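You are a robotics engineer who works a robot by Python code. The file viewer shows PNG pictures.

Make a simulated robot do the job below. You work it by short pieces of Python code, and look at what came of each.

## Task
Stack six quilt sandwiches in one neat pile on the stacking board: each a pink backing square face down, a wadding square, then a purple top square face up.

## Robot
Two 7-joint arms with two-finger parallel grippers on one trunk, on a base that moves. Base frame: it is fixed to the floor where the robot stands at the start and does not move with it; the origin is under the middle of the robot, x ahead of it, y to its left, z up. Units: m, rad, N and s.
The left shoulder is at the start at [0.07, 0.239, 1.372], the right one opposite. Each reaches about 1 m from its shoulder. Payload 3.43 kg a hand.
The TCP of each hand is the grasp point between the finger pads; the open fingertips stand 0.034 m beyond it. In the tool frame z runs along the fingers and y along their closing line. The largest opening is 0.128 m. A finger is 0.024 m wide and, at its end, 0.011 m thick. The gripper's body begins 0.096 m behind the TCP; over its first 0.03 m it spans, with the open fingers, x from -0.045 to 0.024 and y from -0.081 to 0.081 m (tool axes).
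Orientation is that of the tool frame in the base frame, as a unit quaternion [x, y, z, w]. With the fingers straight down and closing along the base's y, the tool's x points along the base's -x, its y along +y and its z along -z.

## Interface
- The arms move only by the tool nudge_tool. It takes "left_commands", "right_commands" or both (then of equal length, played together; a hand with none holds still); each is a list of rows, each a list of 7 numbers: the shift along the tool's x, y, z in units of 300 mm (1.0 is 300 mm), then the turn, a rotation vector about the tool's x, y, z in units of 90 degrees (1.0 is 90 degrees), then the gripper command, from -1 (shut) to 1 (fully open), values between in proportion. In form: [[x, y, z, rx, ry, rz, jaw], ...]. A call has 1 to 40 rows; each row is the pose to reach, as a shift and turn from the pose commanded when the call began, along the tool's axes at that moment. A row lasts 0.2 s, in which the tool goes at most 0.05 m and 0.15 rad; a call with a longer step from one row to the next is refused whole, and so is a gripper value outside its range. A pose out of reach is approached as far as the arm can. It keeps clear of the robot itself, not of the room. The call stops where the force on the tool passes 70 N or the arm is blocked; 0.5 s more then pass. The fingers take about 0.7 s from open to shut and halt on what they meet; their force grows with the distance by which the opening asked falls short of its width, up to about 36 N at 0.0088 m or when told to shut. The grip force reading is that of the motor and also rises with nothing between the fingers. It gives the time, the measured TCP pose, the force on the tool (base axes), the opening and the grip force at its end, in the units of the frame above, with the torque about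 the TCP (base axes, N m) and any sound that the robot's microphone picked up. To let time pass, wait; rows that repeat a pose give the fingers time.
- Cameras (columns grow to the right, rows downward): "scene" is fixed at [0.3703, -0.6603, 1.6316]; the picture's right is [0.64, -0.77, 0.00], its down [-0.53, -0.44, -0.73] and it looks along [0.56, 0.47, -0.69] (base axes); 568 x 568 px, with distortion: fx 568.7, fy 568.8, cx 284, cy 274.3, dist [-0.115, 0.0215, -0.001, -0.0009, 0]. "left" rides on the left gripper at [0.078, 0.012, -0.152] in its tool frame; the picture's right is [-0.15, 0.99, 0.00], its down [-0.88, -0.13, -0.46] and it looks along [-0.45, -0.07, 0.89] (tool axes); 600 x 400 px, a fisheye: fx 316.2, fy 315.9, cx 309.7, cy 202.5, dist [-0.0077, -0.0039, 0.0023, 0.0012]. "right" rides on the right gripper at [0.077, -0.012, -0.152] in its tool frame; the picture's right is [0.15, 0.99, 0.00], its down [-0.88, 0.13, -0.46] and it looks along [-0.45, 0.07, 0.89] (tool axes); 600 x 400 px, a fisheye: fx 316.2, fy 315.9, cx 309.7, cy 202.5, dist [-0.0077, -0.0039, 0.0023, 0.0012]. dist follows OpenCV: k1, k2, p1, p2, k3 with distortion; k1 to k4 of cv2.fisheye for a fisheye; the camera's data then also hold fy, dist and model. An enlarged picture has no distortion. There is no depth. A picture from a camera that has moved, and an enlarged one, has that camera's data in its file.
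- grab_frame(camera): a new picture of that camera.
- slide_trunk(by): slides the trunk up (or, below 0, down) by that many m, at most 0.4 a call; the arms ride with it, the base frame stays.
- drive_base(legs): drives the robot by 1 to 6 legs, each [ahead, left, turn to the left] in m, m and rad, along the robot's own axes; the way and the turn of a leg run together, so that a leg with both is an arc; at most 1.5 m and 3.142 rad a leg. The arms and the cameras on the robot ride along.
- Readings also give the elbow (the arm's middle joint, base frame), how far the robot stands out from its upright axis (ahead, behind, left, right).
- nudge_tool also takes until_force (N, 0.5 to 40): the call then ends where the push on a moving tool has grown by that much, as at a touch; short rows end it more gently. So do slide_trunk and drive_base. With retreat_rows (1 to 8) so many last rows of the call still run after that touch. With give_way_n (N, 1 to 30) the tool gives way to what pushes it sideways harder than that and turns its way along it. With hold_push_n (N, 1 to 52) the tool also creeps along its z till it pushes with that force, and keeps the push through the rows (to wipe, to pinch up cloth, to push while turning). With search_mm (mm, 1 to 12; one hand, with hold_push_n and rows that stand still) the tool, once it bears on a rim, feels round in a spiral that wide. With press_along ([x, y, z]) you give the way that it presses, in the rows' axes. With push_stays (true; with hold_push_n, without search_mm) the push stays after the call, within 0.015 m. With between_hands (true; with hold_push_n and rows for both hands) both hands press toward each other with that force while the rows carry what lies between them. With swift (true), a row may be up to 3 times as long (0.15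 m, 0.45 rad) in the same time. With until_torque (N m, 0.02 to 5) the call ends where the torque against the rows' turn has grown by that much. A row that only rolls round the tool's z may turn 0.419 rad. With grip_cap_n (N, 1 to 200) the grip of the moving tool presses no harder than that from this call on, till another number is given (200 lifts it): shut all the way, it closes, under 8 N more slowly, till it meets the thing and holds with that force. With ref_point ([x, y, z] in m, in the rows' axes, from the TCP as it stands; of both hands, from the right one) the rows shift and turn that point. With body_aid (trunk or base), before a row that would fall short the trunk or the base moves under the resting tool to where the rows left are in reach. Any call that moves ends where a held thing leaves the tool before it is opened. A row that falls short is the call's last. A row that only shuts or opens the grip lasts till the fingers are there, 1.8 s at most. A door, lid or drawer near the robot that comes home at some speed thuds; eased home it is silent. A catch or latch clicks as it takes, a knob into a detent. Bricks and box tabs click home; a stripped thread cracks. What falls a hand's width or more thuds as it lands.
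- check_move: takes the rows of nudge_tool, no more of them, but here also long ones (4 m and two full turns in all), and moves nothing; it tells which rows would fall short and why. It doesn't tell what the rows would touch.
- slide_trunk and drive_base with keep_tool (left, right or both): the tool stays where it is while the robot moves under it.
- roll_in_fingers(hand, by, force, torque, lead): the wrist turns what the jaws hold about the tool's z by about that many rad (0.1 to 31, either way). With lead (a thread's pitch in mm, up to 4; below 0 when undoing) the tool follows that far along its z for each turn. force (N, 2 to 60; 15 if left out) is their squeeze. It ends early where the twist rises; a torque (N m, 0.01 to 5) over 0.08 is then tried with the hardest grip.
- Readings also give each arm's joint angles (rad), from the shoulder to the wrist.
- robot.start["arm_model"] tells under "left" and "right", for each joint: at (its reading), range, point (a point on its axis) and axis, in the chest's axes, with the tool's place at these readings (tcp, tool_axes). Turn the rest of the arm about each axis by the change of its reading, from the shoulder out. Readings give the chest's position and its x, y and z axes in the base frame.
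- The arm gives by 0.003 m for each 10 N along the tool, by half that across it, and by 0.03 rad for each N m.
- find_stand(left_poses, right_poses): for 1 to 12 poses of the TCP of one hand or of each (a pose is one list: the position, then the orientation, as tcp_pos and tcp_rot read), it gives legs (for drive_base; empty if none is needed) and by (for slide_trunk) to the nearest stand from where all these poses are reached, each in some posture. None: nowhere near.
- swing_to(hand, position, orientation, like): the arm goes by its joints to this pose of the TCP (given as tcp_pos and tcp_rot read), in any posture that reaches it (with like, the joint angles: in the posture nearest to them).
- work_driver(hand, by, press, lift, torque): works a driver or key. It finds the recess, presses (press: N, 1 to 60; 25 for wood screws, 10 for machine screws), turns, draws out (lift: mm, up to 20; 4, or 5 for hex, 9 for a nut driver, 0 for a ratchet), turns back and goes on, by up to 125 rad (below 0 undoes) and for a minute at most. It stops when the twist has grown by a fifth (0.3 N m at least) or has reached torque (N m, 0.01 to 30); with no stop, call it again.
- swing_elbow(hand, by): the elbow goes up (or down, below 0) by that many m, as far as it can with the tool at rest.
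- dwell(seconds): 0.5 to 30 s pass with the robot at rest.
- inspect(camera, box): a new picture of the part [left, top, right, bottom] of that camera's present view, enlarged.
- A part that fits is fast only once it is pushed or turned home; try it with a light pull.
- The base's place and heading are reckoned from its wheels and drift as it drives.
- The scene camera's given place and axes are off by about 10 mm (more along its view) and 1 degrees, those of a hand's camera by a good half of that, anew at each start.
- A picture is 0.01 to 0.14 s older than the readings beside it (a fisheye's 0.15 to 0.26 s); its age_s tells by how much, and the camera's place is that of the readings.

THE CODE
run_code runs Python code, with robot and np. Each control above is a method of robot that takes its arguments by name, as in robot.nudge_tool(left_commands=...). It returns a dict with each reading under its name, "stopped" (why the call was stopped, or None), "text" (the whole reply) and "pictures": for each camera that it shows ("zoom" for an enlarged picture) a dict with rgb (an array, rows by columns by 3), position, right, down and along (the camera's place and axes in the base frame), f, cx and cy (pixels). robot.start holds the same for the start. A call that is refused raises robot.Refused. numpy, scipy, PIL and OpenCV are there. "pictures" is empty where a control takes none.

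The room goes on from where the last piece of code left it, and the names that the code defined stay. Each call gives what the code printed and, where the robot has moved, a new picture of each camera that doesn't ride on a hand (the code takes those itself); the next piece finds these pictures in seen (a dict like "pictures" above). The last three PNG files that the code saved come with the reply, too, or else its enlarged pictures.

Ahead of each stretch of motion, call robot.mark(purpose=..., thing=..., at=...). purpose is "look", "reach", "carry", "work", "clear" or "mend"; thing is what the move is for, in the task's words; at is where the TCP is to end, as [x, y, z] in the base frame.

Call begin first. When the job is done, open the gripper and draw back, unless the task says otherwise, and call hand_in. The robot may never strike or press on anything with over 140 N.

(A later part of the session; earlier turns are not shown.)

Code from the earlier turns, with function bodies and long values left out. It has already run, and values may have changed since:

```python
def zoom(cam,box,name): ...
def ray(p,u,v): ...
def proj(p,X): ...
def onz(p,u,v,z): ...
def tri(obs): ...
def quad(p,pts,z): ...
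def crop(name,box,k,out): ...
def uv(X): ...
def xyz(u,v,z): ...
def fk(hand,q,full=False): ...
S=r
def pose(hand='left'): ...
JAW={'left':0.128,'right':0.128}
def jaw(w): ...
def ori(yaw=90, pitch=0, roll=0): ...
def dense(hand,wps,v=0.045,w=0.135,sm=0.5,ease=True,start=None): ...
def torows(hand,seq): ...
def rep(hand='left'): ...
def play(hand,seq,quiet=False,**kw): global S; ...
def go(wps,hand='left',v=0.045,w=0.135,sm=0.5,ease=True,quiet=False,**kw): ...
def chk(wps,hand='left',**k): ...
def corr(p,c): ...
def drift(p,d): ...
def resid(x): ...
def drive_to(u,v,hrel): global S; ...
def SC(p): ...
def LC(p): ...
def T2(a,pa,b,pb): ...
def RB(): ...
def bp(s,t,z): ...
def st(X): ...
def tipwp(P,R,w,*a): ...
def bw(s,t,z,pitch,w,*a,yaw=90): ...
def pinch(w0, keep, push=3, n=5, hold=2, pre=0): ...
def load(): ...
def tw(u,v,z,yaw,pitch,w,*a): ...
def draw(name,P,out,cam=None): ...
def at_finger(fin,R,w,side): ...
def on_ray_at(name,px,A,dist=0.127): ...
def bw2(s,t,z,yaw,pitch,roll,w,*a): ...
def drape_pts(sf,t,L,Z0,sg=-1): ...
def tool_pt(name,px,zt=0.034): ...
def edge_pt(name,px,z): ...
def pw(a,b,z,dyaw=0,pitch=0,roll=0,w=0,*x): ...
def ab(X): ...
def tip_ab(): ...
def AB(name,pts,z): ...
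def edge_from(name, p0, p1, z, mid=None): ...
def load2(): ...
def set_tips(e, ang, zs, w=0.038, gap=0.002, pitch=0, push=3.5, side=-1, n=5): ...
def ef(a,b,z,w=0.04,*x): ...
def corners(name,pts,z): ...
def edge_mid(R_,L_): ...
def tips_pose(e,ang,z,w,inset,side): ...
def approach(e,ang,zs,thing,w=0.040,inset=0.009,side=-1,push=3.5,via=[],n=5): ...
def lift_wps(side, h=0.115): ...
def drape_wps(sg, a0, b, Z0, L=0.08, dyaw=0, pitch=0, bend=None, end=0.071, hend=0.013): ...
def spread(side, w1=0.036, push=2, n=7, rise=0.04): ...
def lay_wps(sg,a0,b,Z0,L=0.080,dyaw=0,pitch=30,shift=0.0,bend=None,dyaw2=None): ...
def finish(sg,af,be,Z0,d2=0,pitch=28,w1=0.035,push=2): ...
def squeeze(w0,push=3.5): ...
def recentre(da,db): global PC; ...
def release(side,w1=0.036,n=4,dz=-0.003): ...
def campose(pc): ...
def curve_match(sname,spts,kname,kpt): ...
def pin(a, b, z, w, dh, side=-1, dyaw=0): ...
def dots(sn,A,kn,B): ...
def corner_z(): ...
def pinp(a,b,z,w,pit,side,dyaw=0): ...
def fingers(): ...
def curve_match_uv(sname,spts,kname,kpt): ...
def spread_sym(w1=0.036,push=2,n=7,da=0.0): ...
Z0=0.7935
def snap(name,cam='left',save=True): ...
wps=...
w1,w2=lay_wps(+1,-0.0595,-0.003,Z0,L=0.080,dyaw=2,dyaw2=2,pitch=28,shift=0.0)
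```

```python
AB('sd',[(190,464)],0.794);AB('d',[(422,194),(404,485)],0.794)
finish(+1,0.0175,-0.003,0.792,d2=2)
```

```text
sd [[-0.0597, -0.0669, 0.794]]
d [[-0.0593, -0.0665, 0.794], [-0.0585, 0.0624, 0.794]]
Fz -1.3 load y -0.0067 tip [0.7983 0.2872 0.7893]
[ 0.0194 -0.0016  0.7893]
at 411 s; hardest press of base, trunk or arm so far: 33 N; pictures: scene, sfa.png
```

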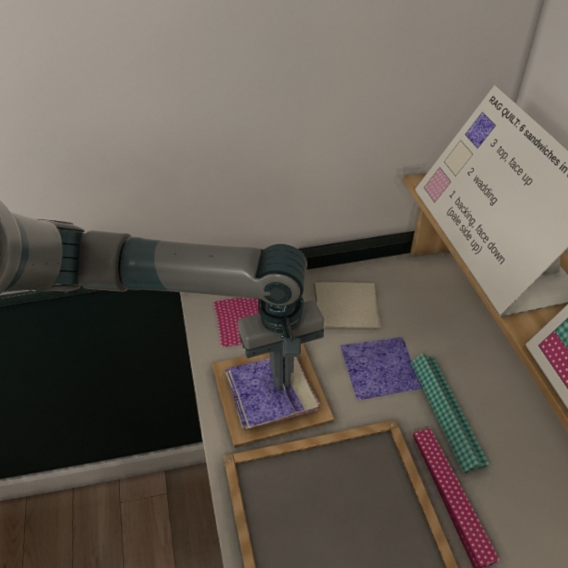

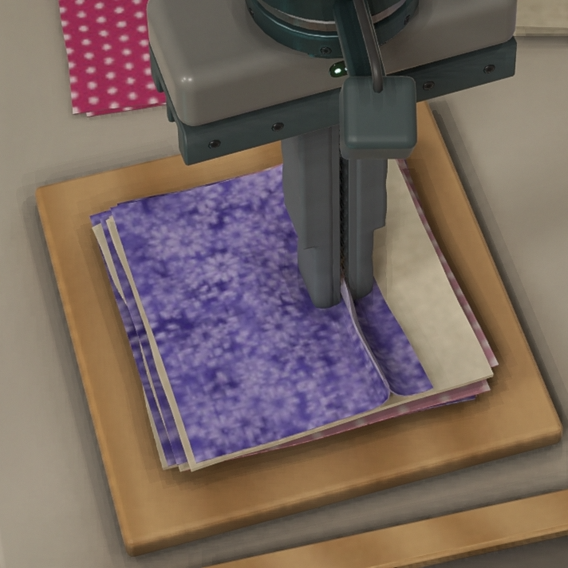

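```python
spread(+1,0.036)
p,R=pose()
robot.mark(purpose='clear',thing='purple top square 4',at=list(p+[0,0,0.035]))
go([(p+[0,0,0.035],R,0.036,0.025)],sm=0.3,quiet=True)
snap('a',save=False);zoom('scene',[205,320,335,450],'sd');zoom('scene',[400,340,460,400],'sg1');zoom('scene',[445,435,500,490],'sg2')
```

```text
Fz -2.3 load y -0.0026 tip [0.8134 0.2886 0.7896]
at 414 s; hardest press of base, trunk or arm so far: 33 N; pictures: scene, sd.png, sg1.png, sg2.png
```

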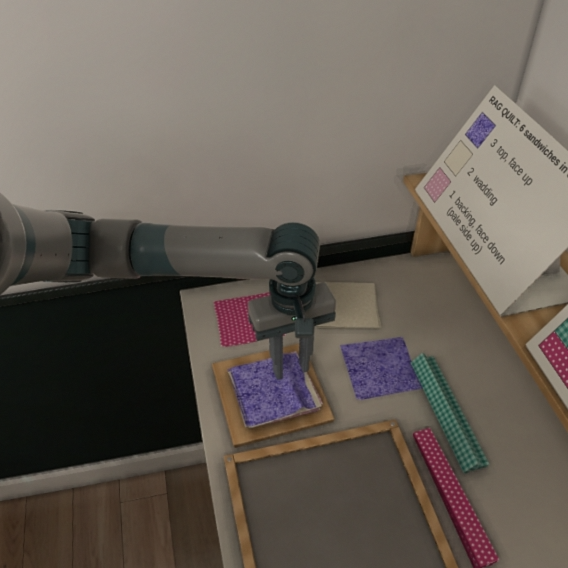

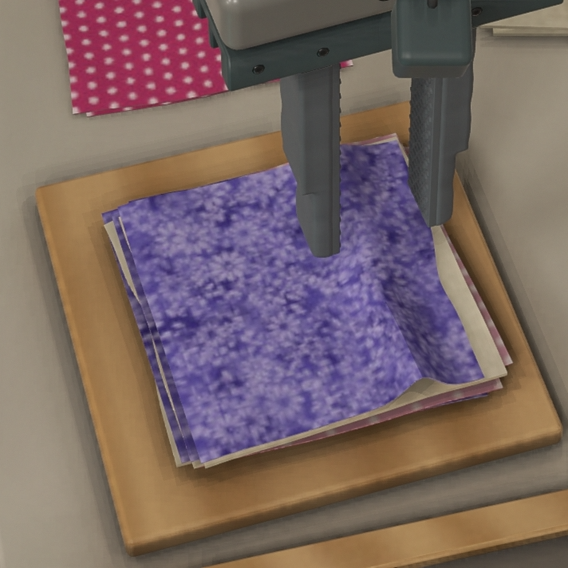

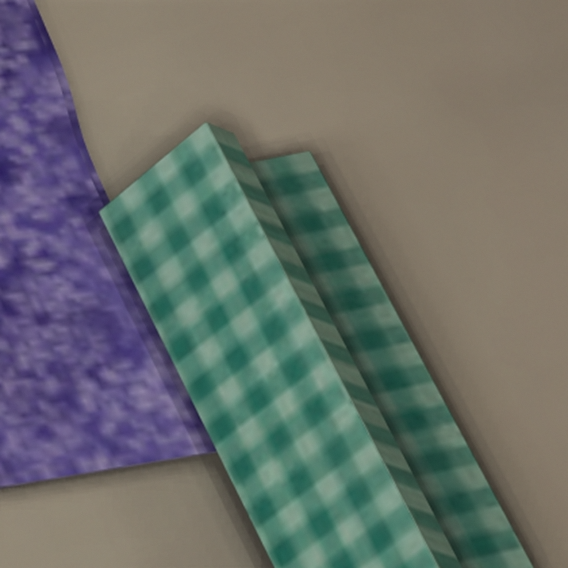

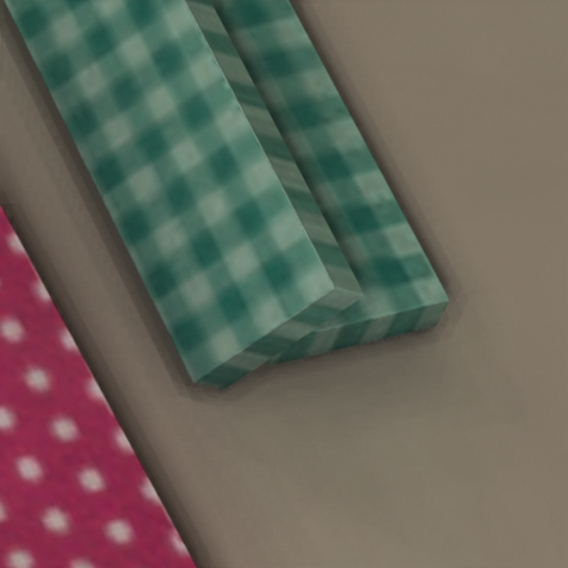

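```python
AB('sd',[(200,461),(119,206),(485,376),(394,139)],0.794);AB('sd',[(205,467),(508,375)],0.793);AB('sd',[(512,362),(396,133)],0.790);AB('sd',[(102,214),(179,467)],0.783)
zoom('scene',[200,270,300,370],'sk');zoom('left',[280,230,440,390],'k')
```

```text
sd [[-0.0557, -0.0668, 0.794], [-0.0562, 0.0614, 0.794], [0.0626, -0.0644, 0.794], [0.0661, 0.0601, 0.794]]
sd [[-0.0544, -0.0694, 0.793], [0.0717, -0.0662, 0.793]]
sd [[0.0762, -0.0591, 0.79], [0.0691, 0.066, 0.79]]
sd [[-0.0628, 0.0678, 0.783], [-0.0629, -0.0603, 0.783]]
at 414 s; hardest press of base, trunk or arm so far: 33 N; pictures: sk.png, k.png
```

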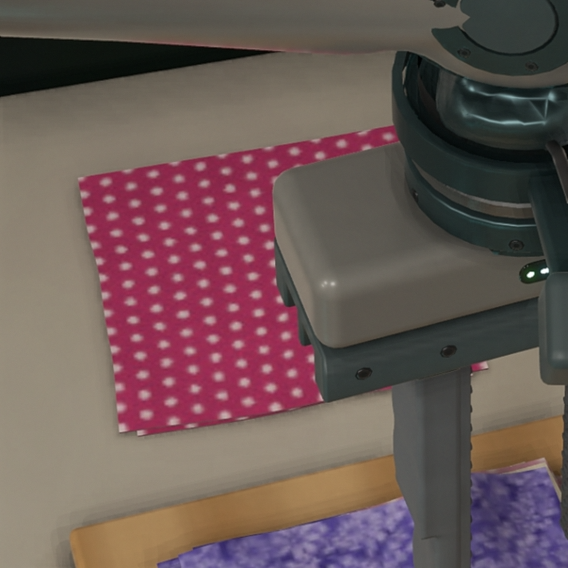

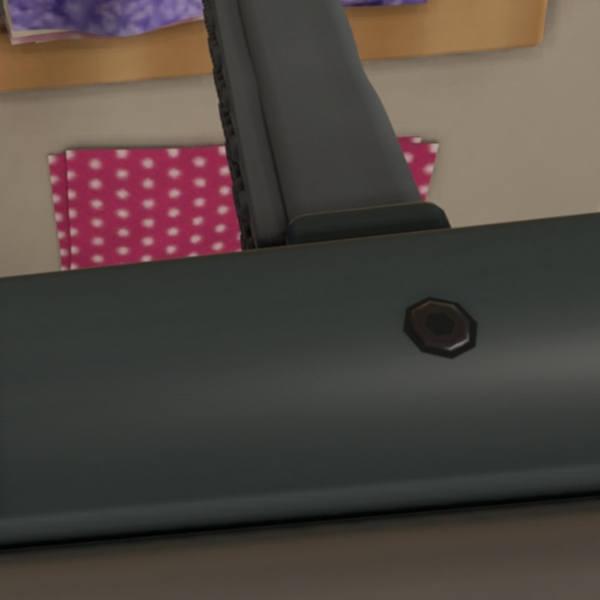

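```python
recentre(0.0065,-0.001)
K=corners('sk',[(119,432),(79,178),(473,376)],0.764);K2=corners('k',[(65,151),(438,143)],0.764)
e,ang=edge_mid(K[2],K[2]+(K[1]-K[0]));print(e,ang)
approach(e[:2],ang,0.7625,'pink backing square 5',w=0.040,inset=0.0125,side=-1,push=3.5)
snap('a',save=False);zoom('left',[170,40,450,320],'d');zoom('scene',[200,270,300,370],'sk');zoom('scene',[205,320,335,450],'sd')
```

```text
[ 0.0056 -0.0075]
[[0.7039, 0.4203, 0.764], [0.7039, 0.5436, 0.764], [0.8284, 0.4206, 0.764]] [0.1245, 0.1233, 0.175]
[[0.8303, 0.424, 0.764], [0.7047, 0.4221, 0.764]] [0.1257, 0.1257]
[0.8284 0.4822 0.764 ] -0.00030935765781265
every row is in reach
left t 417.6 stop None tcp [0.7935 0.4829 0.7957] z-axis [-0.0018  0.0009 -1.    ] y [-1.      0.0049  0.0018] F [-0.0034  1.5     4.8   ] w 0.0405 g 0.0 elbow [0.4775 0.407  1.1262] q [-0.457, 0.894, 0.412, 1.382, 0.995, -1.339, 1.419] []
Fz -4.8 load y 0.0033 tip [0.7934 0.4829 0.7617]
at 418 s; hardest press of base, trunk or arm so far: 33 N; pictures: scene, d.png, sk.png, sd.png
```

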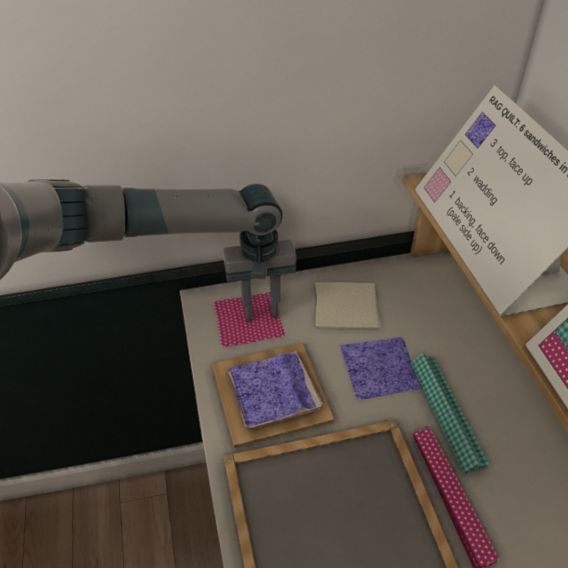

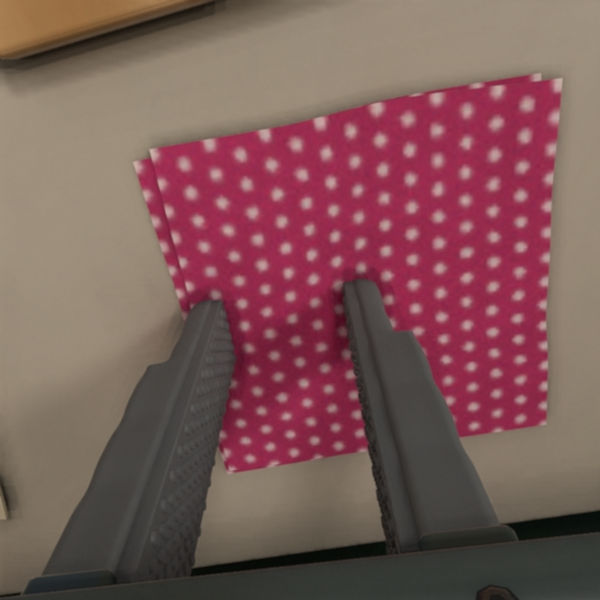

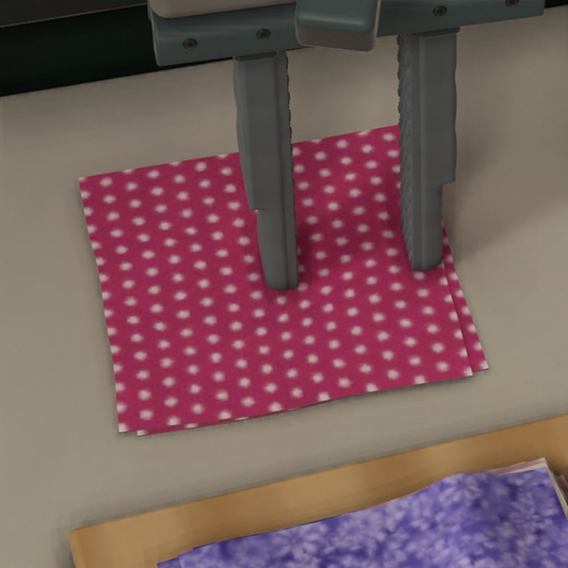

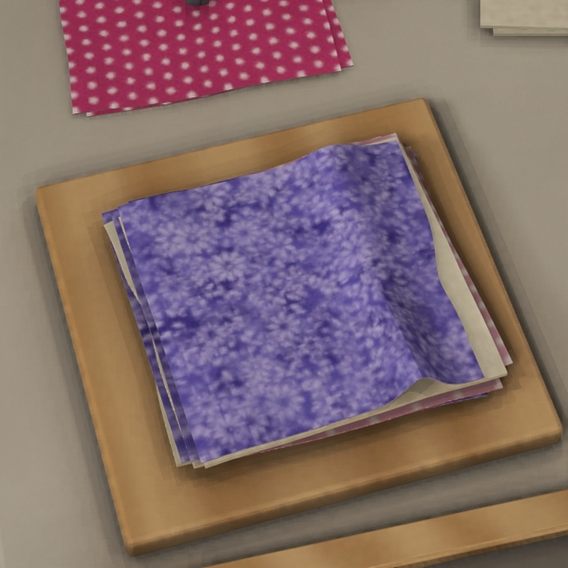

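```python
squeeze(0.040,3.5);print(S['left_width'])
snap('a',save=False);zoom('left',[170,40,450,320],'d');zoom('scene',[200,270,300,370],'sk')
```

```text
left t 419.5 stop None tcp [0.794  0.4826 0.7957] z-axis [-0.0018  0.0009 -1.    ] y [-1.      0.0049  0.0018] F [-0.2036  1.5995  4.3   ] w 0.0019 g 36.0 elbow [0.4768 0.4084 1.127 ] q [-0.457, 0.894, 0.412, 1.382, 0.995, -1.34, 1.419] []
Fz -4.3 load y 0.0099 tip [0.794  0.4827 0.7617]
0.0019
at 420 s; hardest press of base, trunk or arm so far: 33 N; pictures: scene, d.png, sk.png
```

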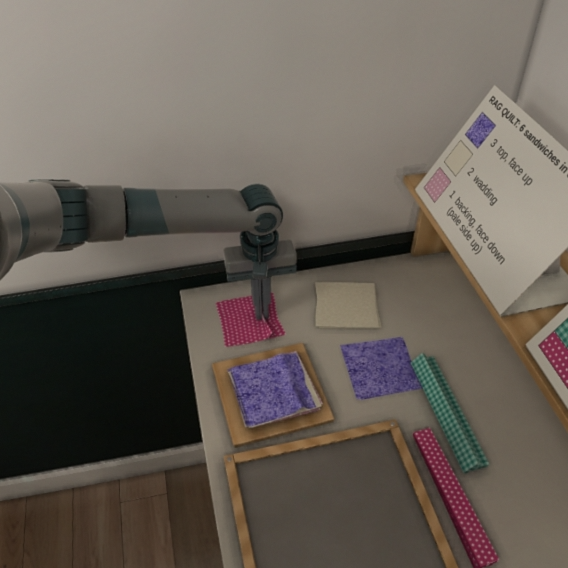

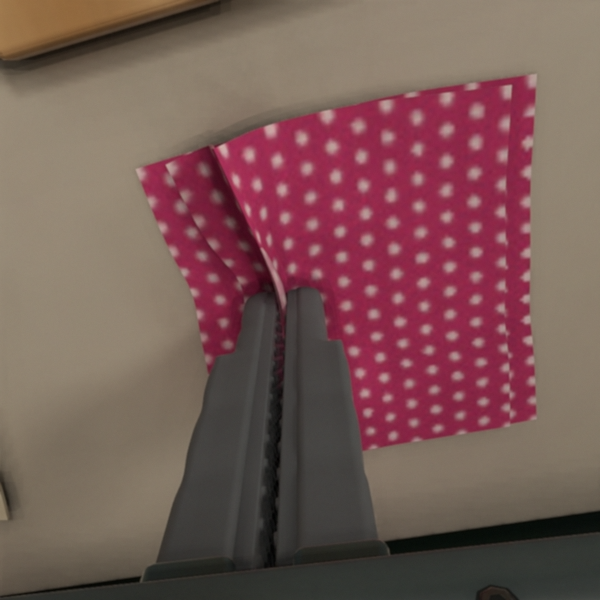

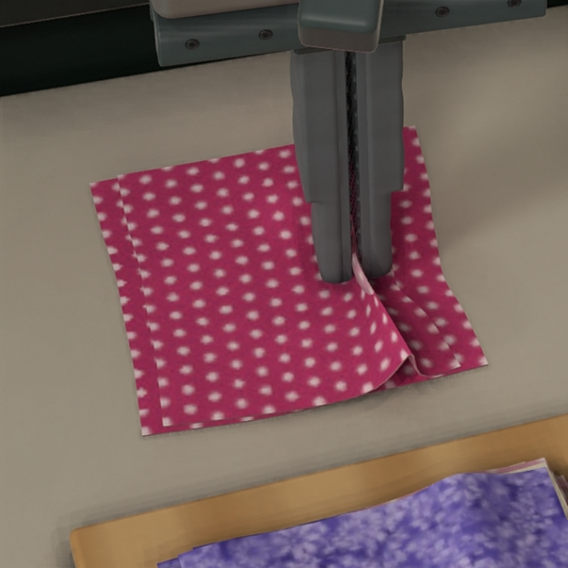

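```python
zoom('scene',[255,310,295,350],'s1');zoom('left',[225,85,325,185],'d1')
```

```text
at 420 s; hardest press of base, trunk or arm so far: 33 N; pictures: s1.png, d1.png
```

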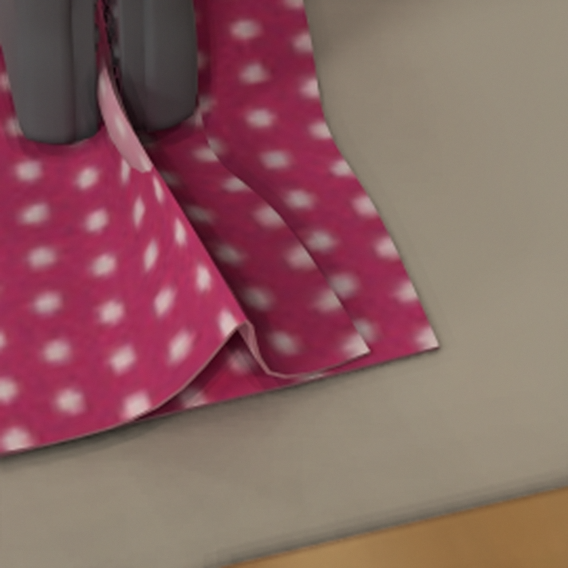

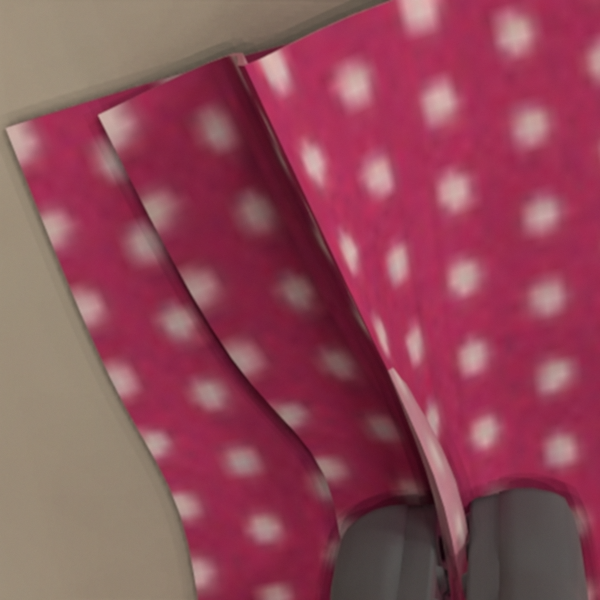

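```python
wps=lift_wps(-1,0.105)[:2]+[tw(0.775,0.483,0.872,90,0,0,0.028),tw(0.824,0.483,0.864,90,0,0,0.025)]
robot.mark(purpose='work',thing='pink backing square 5',at=list(tw(0.745,0.483,0.78,90,15,0)[0]))
chk(wps,v=0.038);go(wps,v=0.038)
snap('a',save=False);zoom('scene',[205,260,315,370],'sh');zoom('left',[220,40,400,220],'h')
```

```text
every row is in reach
left t 422.4 stop None tcp [0.8246 0.4839 0.8954] z-axis [-0.0018  0.0009 -1.    ] y [-1.     -0.0058  0.0018] F [-0.4387 -0.581  -0.1   ] w 0.0019 g 36.4 elbow [0.4897 0.4342 1.176 ] q [-0.522, 1.012, 0.539, 1.517, 1.093, -1.494, 1.52] []
at 423 s; hardest press of base, trunk or arm so far: 33 N; pictures: scene, sh.png, h.png
```

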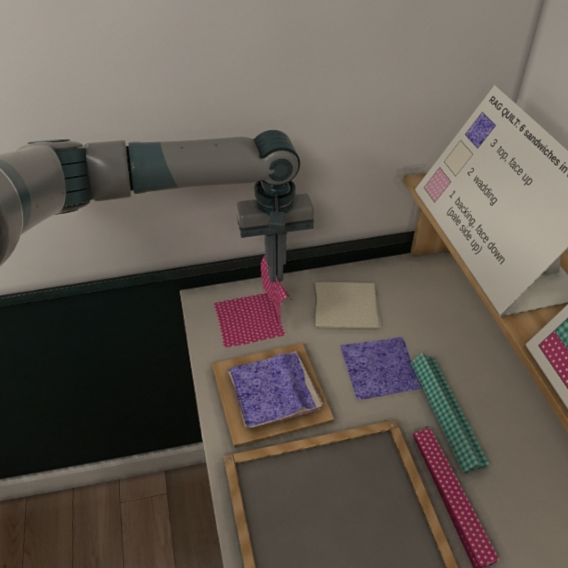

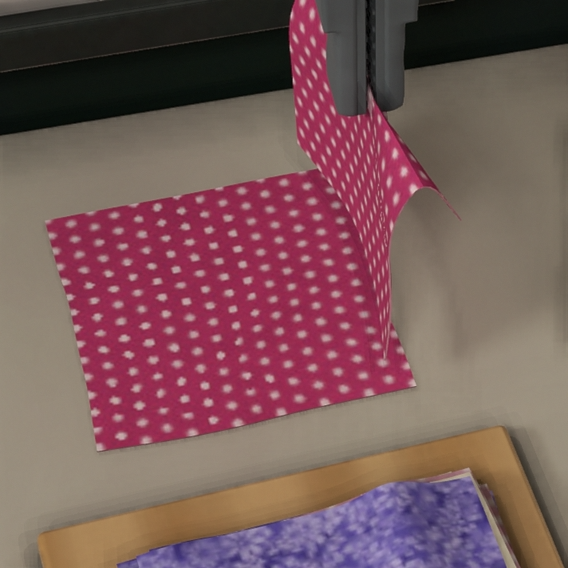

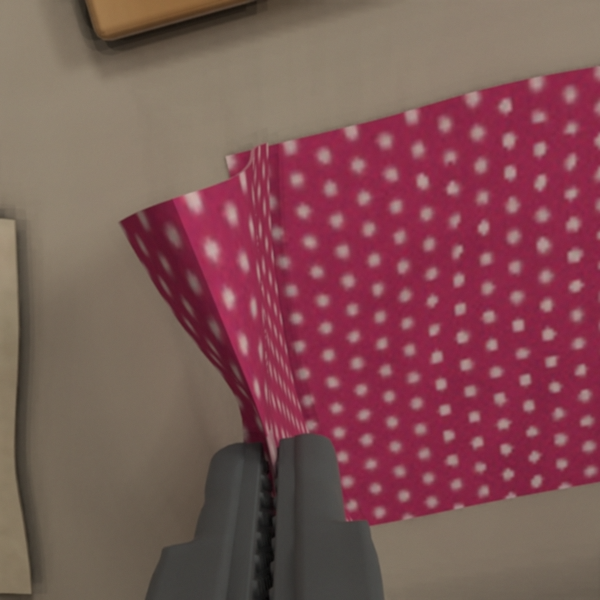

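```python
T2('sh',(385,359),'h',(268,144))
zp=0.7635
wps=[tw(0.824,0.483,zp+0.083,90,0,0,0.015),tw(0.822,0.483,zp+0.073,90,0,0,0.011),tw(0.814,0.483,zp+0.063,90,0,0,0.014),
     tw(0.788,0.483,zp+0.045,90,5,0,0.028),tw(0.764,0.483,zp+0.028,90,13,0,0.028),tw(0.748,0.483,zp+0.015,90,20,0,0.02),
     tw(0.746,0.483,zp+0.014,90,20,0,0.004),tw(0.738,0.483,zp+0.022,90,20,0.040,0.004),tw(0.738,0.483,zp+0.042,90,12,0.038,0.015)]
chk(wps);go(wps,sm=0.3,quiet=True)
snap('a',save=False);zoom('scene',[195,265,305,375],'sk');zoom('left',[150,30,450,330],'d')
```

```text
[0.8211 0.4211 0.7853] [0.0001, 0.0001]
every row is in reach
at 426 s; hardest press of base, trunk or arm so far: 33 N; pictures: scene, sk.png, d.png
```

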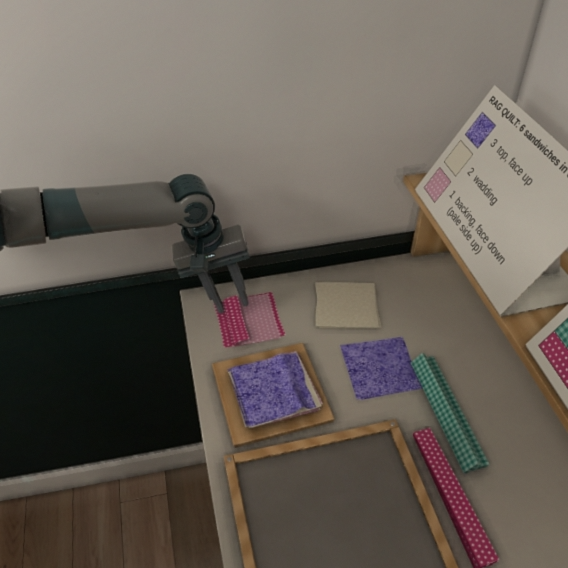

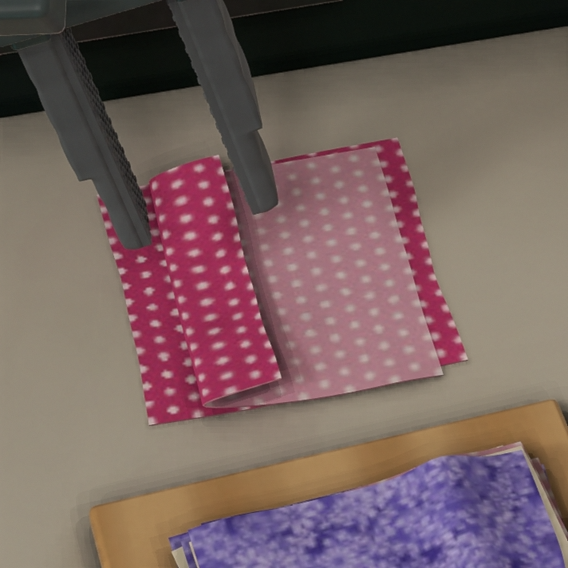

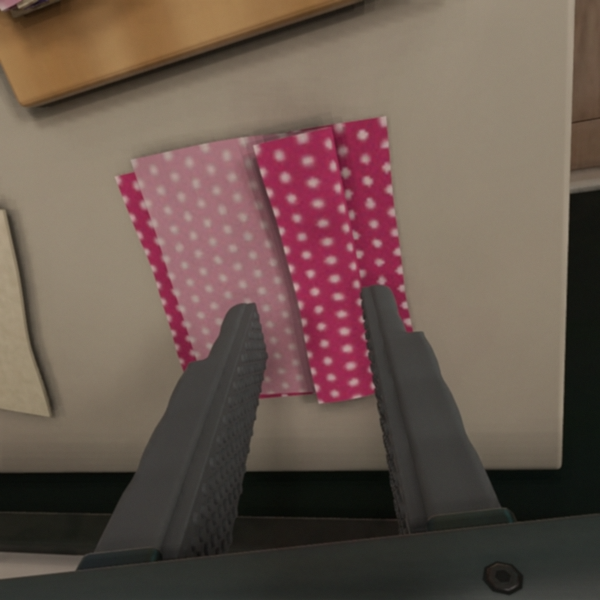

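```python
Q=corners('sk',[(442,375),(374,149)],0.764);Q1=corners('d',[(132,160)],0.764);T2('sk',(281,378),'d',(252,145))
e,ang=edge_mid((Q[0]+Q1[0])/2,Q[1]);print(e,ang)
approach(e[:2],ang,0.7622,'pink backing square 5',w=0.038,inset=0.010,side=-1,push=3.5)
snap('a',save=False);zoom('left',[170,40,450,320],'d');zoom('scene',[195,265,305,375],'sk')
```

```text
[[0.8225, 0.4178, 0.764], [0.8186, 0.5427, 0.764]] [0.125, 0.125]
[[0.8228, 0.4185, 0.764]] [0.0]
[0.7608 0.4187 0.7762] [0.0003, 0.0003]
[0.8207 0.4804 0.764 ] 1.8526272286231324
every row is in reach
left t 429.0 stop None tcp [0.7896 0.4797 0.7968] z-axis [-0.001   0.0027 -1.    ] y [-0.9992 -0.0398  0.0008] F [-0.2407  0.3195  4.9   ] w 0.0387 g 0.1 elbow [0.4689 0.4077 1.1291] q [-0.478, 0.888, 0.417, 1.401, 0.995, -1.333, 1.473] []
Fz -4.9 load y 0.0034 tip [0.7896 0.4798 0.7628]
at 429 s; hardest press of base, trunk or arm so far: 33 N; pictures: scene, d.png, sk.png
```

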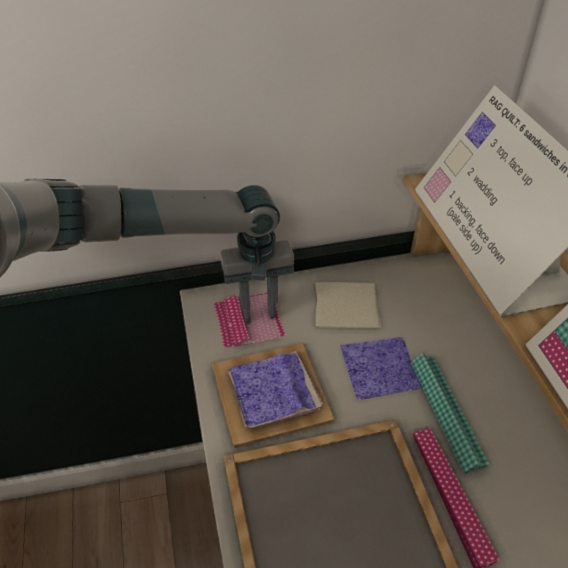

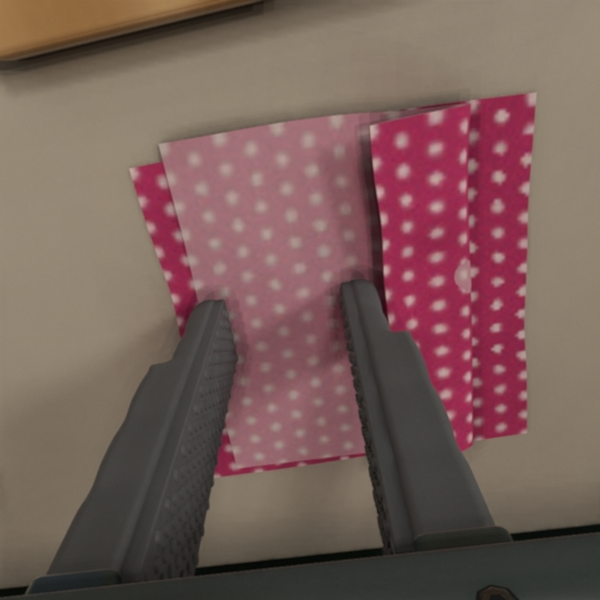

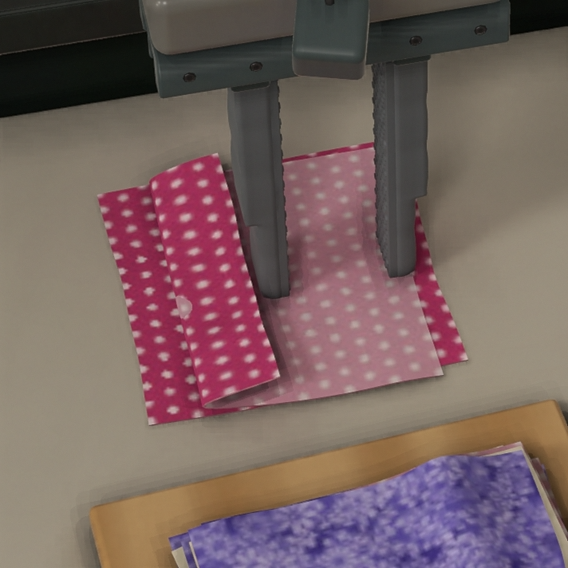

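```python
squeeze(0.038,3.5);print(S['left_width'])
snap('a',save=False);zoom('left',[170,40,450,320],'d');zoom('scene',[195,265,305,375],'sk')
```

```text
left t 431.0 stop None tcp [0.7898 0.4797 0.7968] z-axis [-0.0027 -0.0009 -1.    ] y [-0.9993 -0.0381  0.0027] F [-0.2801  0.0394  3.7   ] w 0.002 g 35.9 elbow [0.4703 0.4069 1.1312] q [-0.475, 0.89, 0.415, 1.398, 0.997, -1.337, 1.471] []
Fz -3.7 load y 0.0016 tip [0.7897 0.4796 0.7628]
0.002
at 431 s; hardest press of base, trunk or arm so far: 33 N; pictures: scene, d.png, sk.png
```

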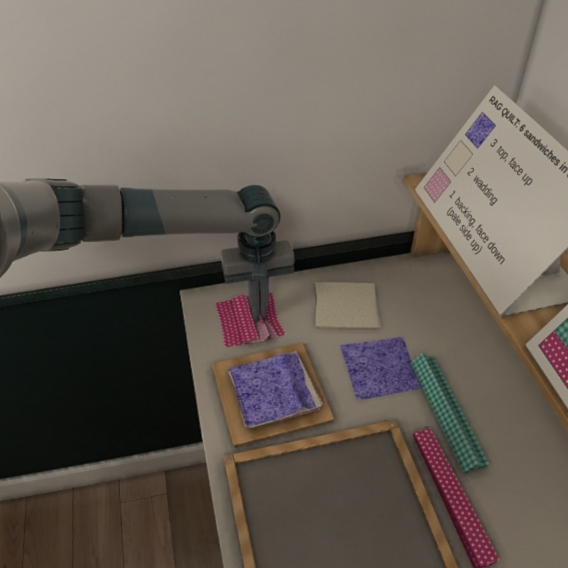

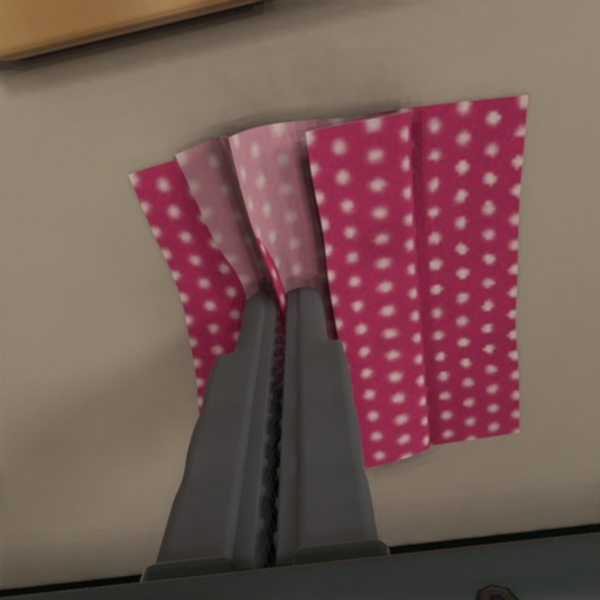

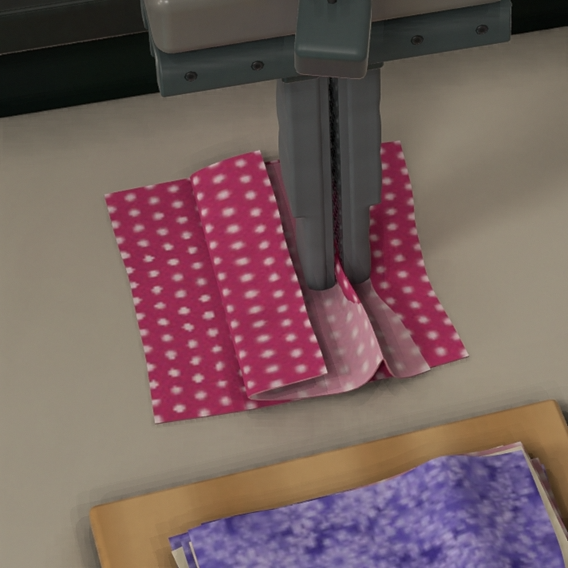

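```python
Z0=0.7945
wps=lift_wps(-1,0.135)+[pw(-0.048,0,Z0+0.10,0)]
robot.mark(purpose='carry',thing='pink backing square 5',at=list(pw(0.02,0,Z0,0)[0]))
chk(wps,v=0.038);go(wps,v=0.038)
snap('a',save=False);zoom('scene',[200,335,300,435],'sh');zoom('left',[240,40,400,200],'h');zoom('scene',[200,270,300,370],'sk');print(tip_ab())
```

```text
every row is in reach
left t 434.2 stop None tcp [0.7374 0.283  0.9246] z-axis [ 0.001  -0.0026 -1.    ] y [-0.9947 -0.1032 -0.0008] F [-0.4595 -0.221  -0.5   ] w 0.002 g 35.4 elbow [0.4223 0.4075 1.135 ] q [-0.639, 0.836, 0.504, 2.22, 0.956, -1.707, 2.135] []
[-0.0481  0.0017  0.8906]
at 434 s; hardest press of base, trunk or arm so far: 33 N; pictures: scene, sh.png, h.png, sk.png
```

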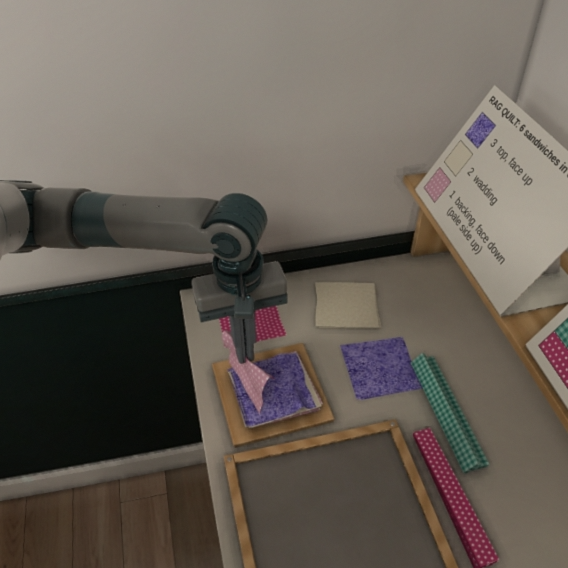

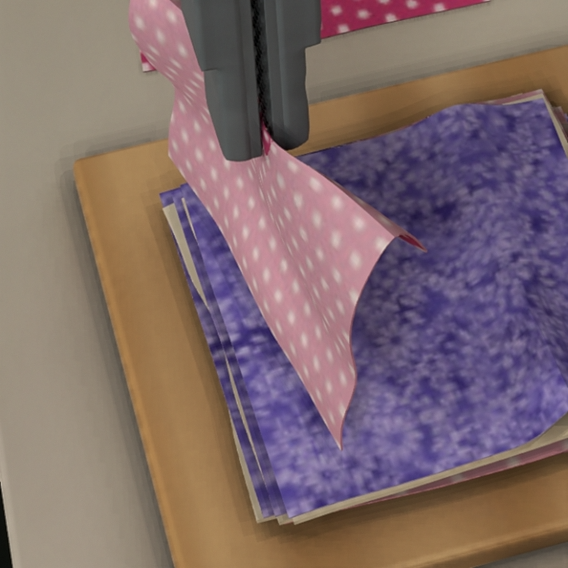

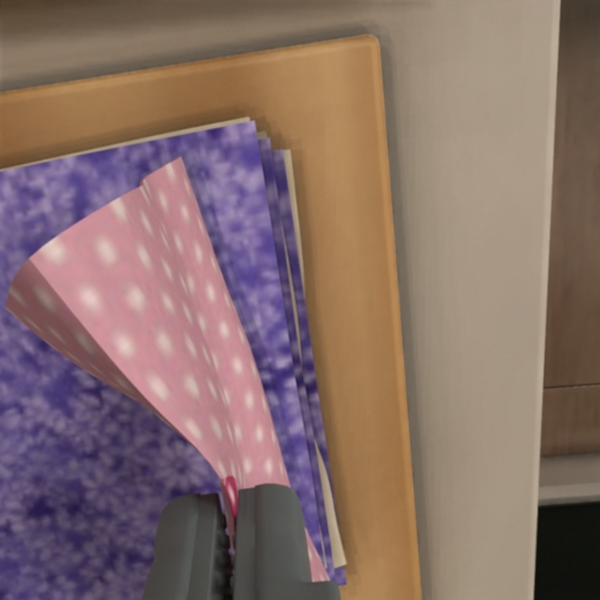

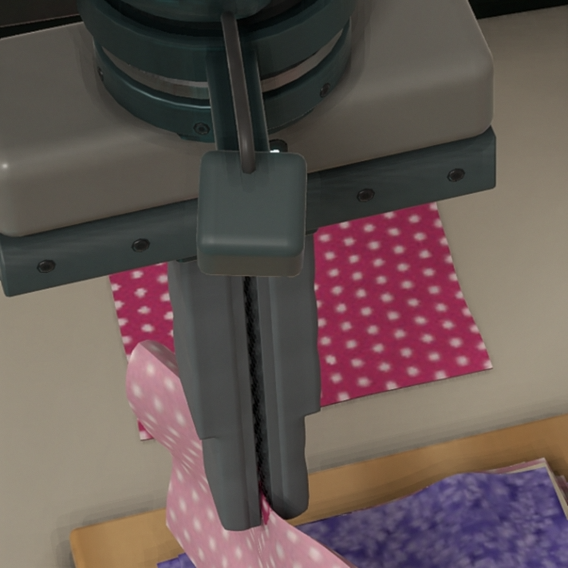

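```python
print(ab(st(T2('sh',(341,451),'h',(181,156)))));print(ab(st(T2('sh',(427,251),'h',(6,303)))))
for z in (0.812,0.817): AB('sh',[(290,365),(240,270),(169,156)],z)
```

```text
[0.7483 0.218  0.8174] [0.0, 0.0]
[-0.0443 -0.064   0.8174]
[0.7783 0.2379 0.8806] [0.0002, 0.0002]
[-0.0123 -0.0475  0.8806]
sh [[-0.05, -0.0272, 0.812], [-0.0556, 0.0111, 0.812], [-0.0662, 0.0608, 0.812]]
sh [[-0.0507, -0.0305, 0.817], [-0.0563, 0.0076, 0.817], [-0.0668, 0.057, 0.817]]
at 434 s; hardest press of base, trunk or arm so far: 33 N; pictures: none, as the robot has not moved
```

```python
w1,w2=lay_wps(+1,-0.0505,0.001,Z0,L=0.077,dyaw=-8,dyaw2=-1,pitch=28,shift=0.002)
go(w1,sm=0.35)
snap('a',save=False);zoom('scene',[205,320,335,450],'sd');zoom('left',[170,0,490,320],'d');print(tip_ab())
```

```text
left t 437.2 stop None tcp [0.7825 0.2861 0.8476] z-axis [ 0.4666  0.0521 -0.8829] y [-0.8796 -0.0777 -0.4694] F [-0.8808  0.338  -0.5   ] w 0.002 g 36.0 elbow [0.3389 0.34   1.0805] q [-0.684, 0.562, 0.422, 2.133, 0.497, -1.119, 1.963] []
[0.013  0.0001 0.8176]
at 437 s; hardest press of base, trunk or arm so far: 33 N; pictures: scene, sd.png, d.png
```

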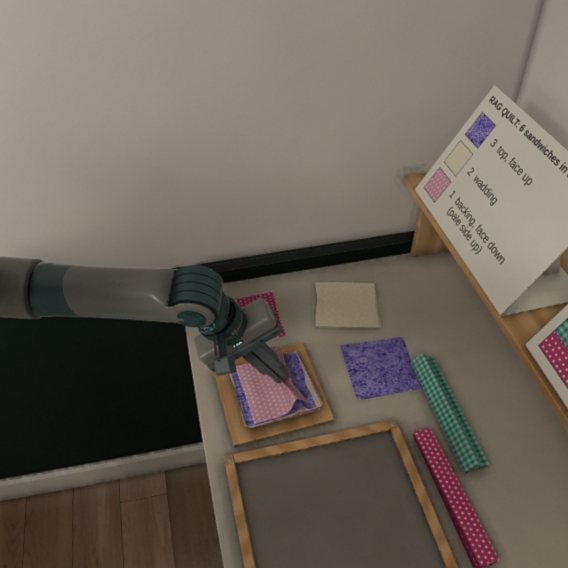

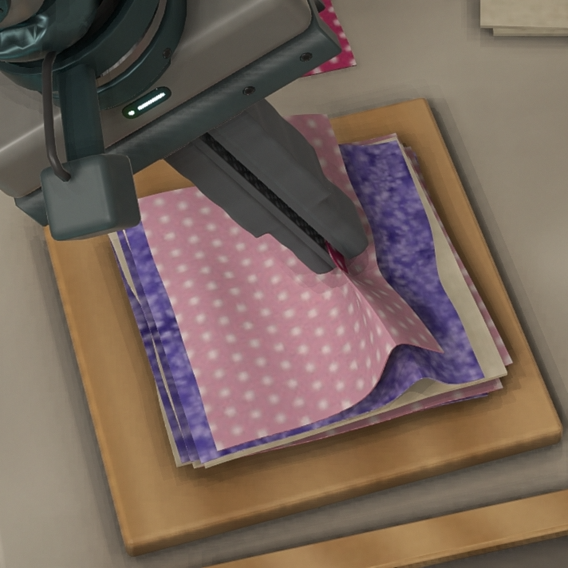

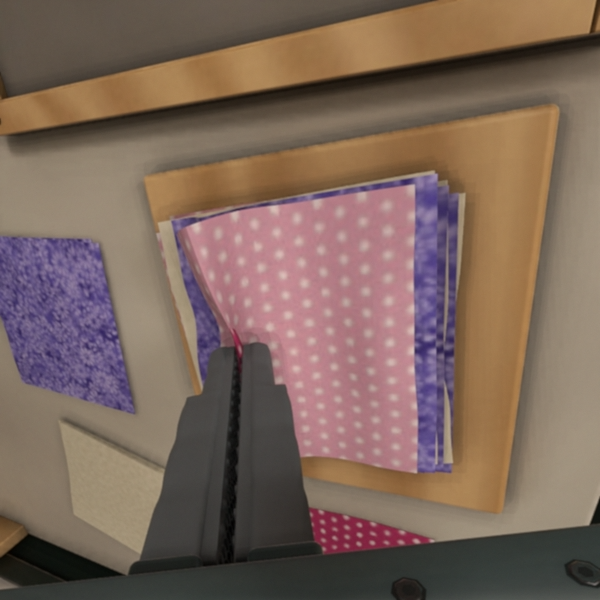

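```python
AB('sd',[(217,449),(138,200)],0.795);AB('d',[(414,184),(416,472)],0.795)
finish(+1,0.0205,0.0,0.794,d2=-0.5)
```

```text
sd [[-0.0546, -0.0634, 0.795], [-0.0544, 0.0622, 0.795]]
d [[-0.0554, -0.0654, 0.795], [-0.0562, 0.0608, 0.795]]
Fz -1.9 load y -0.0255 tip [0.8054 0.2882 0.7913]
[ 0.0201 -0.0003  0.7913]
at 440 s; hardest press of base, trunk or arm so far: 33 N; pictures: scene, sfa.png
```

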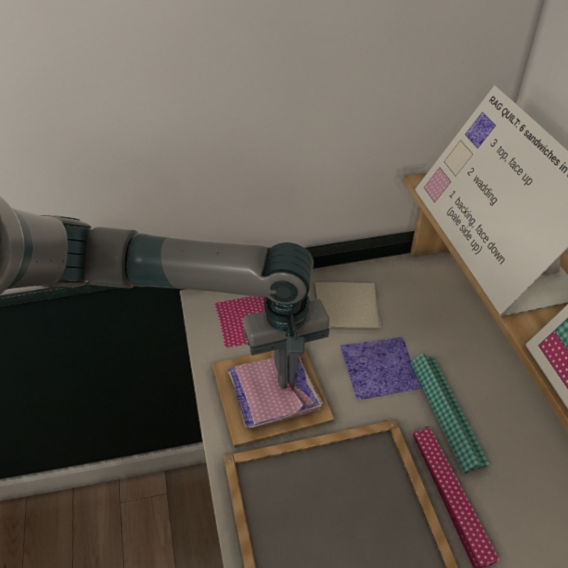

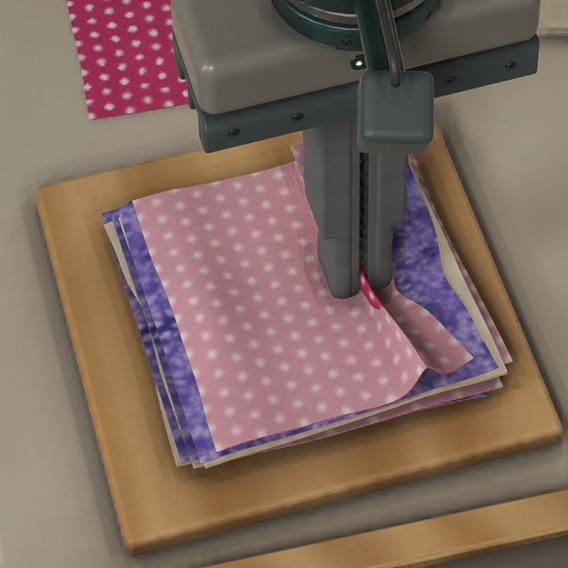

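```python
def slide(da,db,push=2.5,n=7):
    p,R=pose();d=pw(da,db,0)[0]-pw(0,0,0)[0]
    play('left',[(p+d*k/n-[0,0,0.0005],R,JAW['left']) for k in range(1,n+1)],hold_push_n=push,quiet=True);load2()
slide(-0.015,0.004)
snap('a',save=False);zoom('scene',[205,320,335,450],'sfa')
spread(+1,0.036)
p,R=pose()
robot.mark(purpose='clear',thing='pink backing square 5',at=list(p+[0,0,0.035]))
go([(p+[0,0,0.035],R,0.038,0.025)],sm=0.3,quiet=True)
snap('a',save=False);zoom('scene',[205,320,335,450],'sd');zoom('scene',[290,260,390,360],'sw')
```

```text
Fz -2.2 load y -0.0232 tip [0.7905 0.2908 0.7904]
Fz -1.6 load y -0.0015 tip [0.8068 0.2924 0.7902]
at 445 s; hardest press of base, trunk or arm so far: 33 N; pictures: scene, sfa.png, sd.png, sw.png
```

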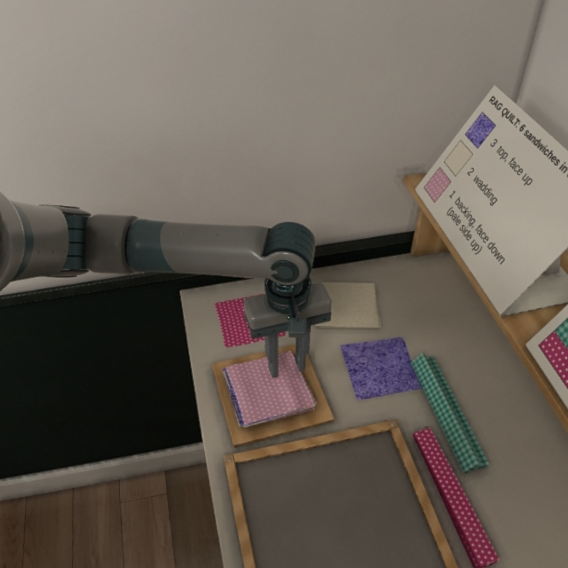

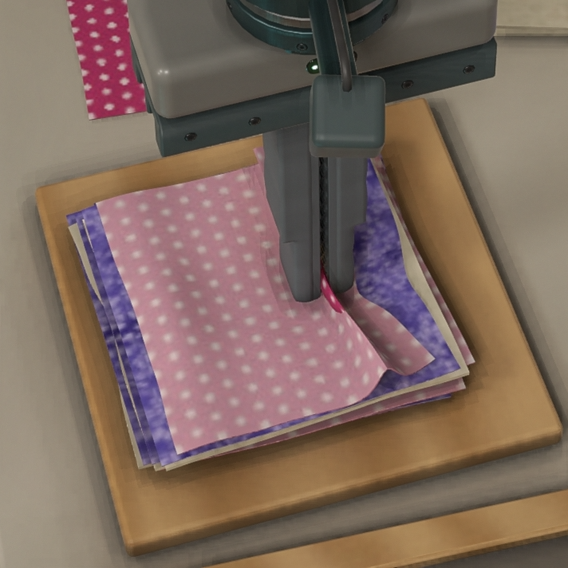

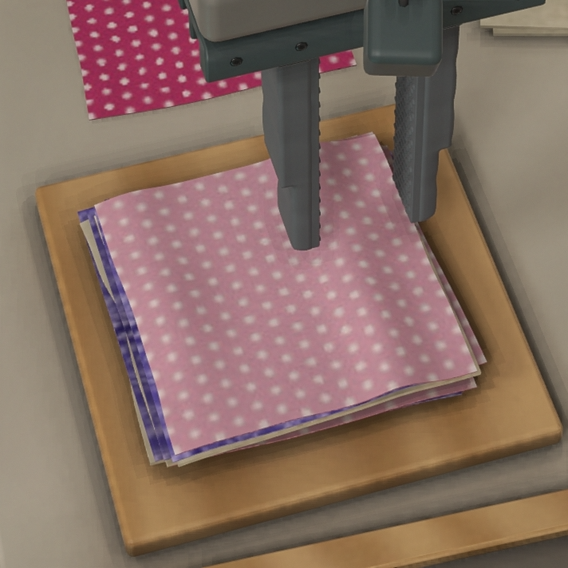

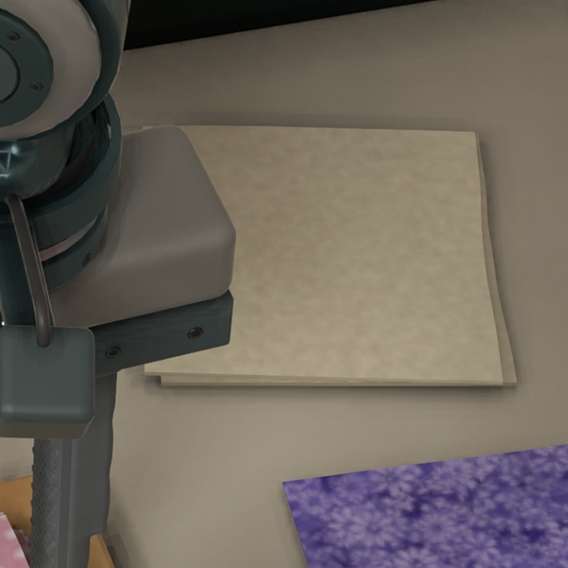

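```python
P5=AB('sd',[(174,455),(95,205),(373,132),(478,370)],0.795);print(P5.mean(0))
AB('sd',[(177,466),(481,374)],0.793);AB('sd',[(77,211),(152,465)],0.783);AB('sd',[(487,361)],0.790);AB('sd',[(476,386)],0.785)
Wc=corners('sw',[(145,372),(502,381),(475,131),(143,126)],0.768)
e,ang=edge_mid(Wc[1],Wc[2]);print(e,ang)
approach(e[:2],ang,0.7657,'wadding square 5',w=0.044,inset=0.011,side=-1,push=3)
snap('a',save=False);zoom('left',[170,40,450,320],'d');zoom('scene',[290,260,390,360],'sw');zoom('scene',[205,320,335,450],'sd')
```

```text
sd [[-0.0712, -0.0608, 0.795], [-0.0723, 0.0652, 0.795], [0.0519, 0.0667, 0.795], [0.0541, -0.0605, 0.795]]
[-0.0094  0.0026  0.795 ]
sd [[-0.0711, -0.0646, 0.793], [0.0551, -0.0614, 0.793]]
sd [[-0.0791, 0.0736, 0.783], [-0.0792, -0.0552, 0.783]]
sd [[0.0603, -0.0546, 0.79]]
sd [[0.0534, -0.0613, 0.785]]
[[0.8971, 0.4315, 0.768], [1.0202, 0.4021, 0.768], [1.0503, 0.5251, 0.768], [0.9263, 0.5532, 0.768]] [0.1252, 0.1266, 0.1267, 0.1272]
[1.0353 0.4636 0.768 ] -13.776997193578135
every row is in reach
left t 450.2 stop None tcp [1.0016 0.4708 0.7998] z-axis [ 0.0022  0.0033 -1.    ] y [-0.972   0.235  -0.0013] F [ 0.4432 -1.419   4.1   ] w 0.0439 g 0.0 elbow [0.712  0.3259 1.1444] q [0.496, 0.873, -0.124, 0.59, 0.85, -1.309, 0.942] []
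Fz -4.1 load y 0.0201 tip [1.0016 0.4709 0.7658]
at 450 s; hardest press of base, trunk or arm so far: 33 N; pictures: scene, d.png, sw.png, sd.png
```

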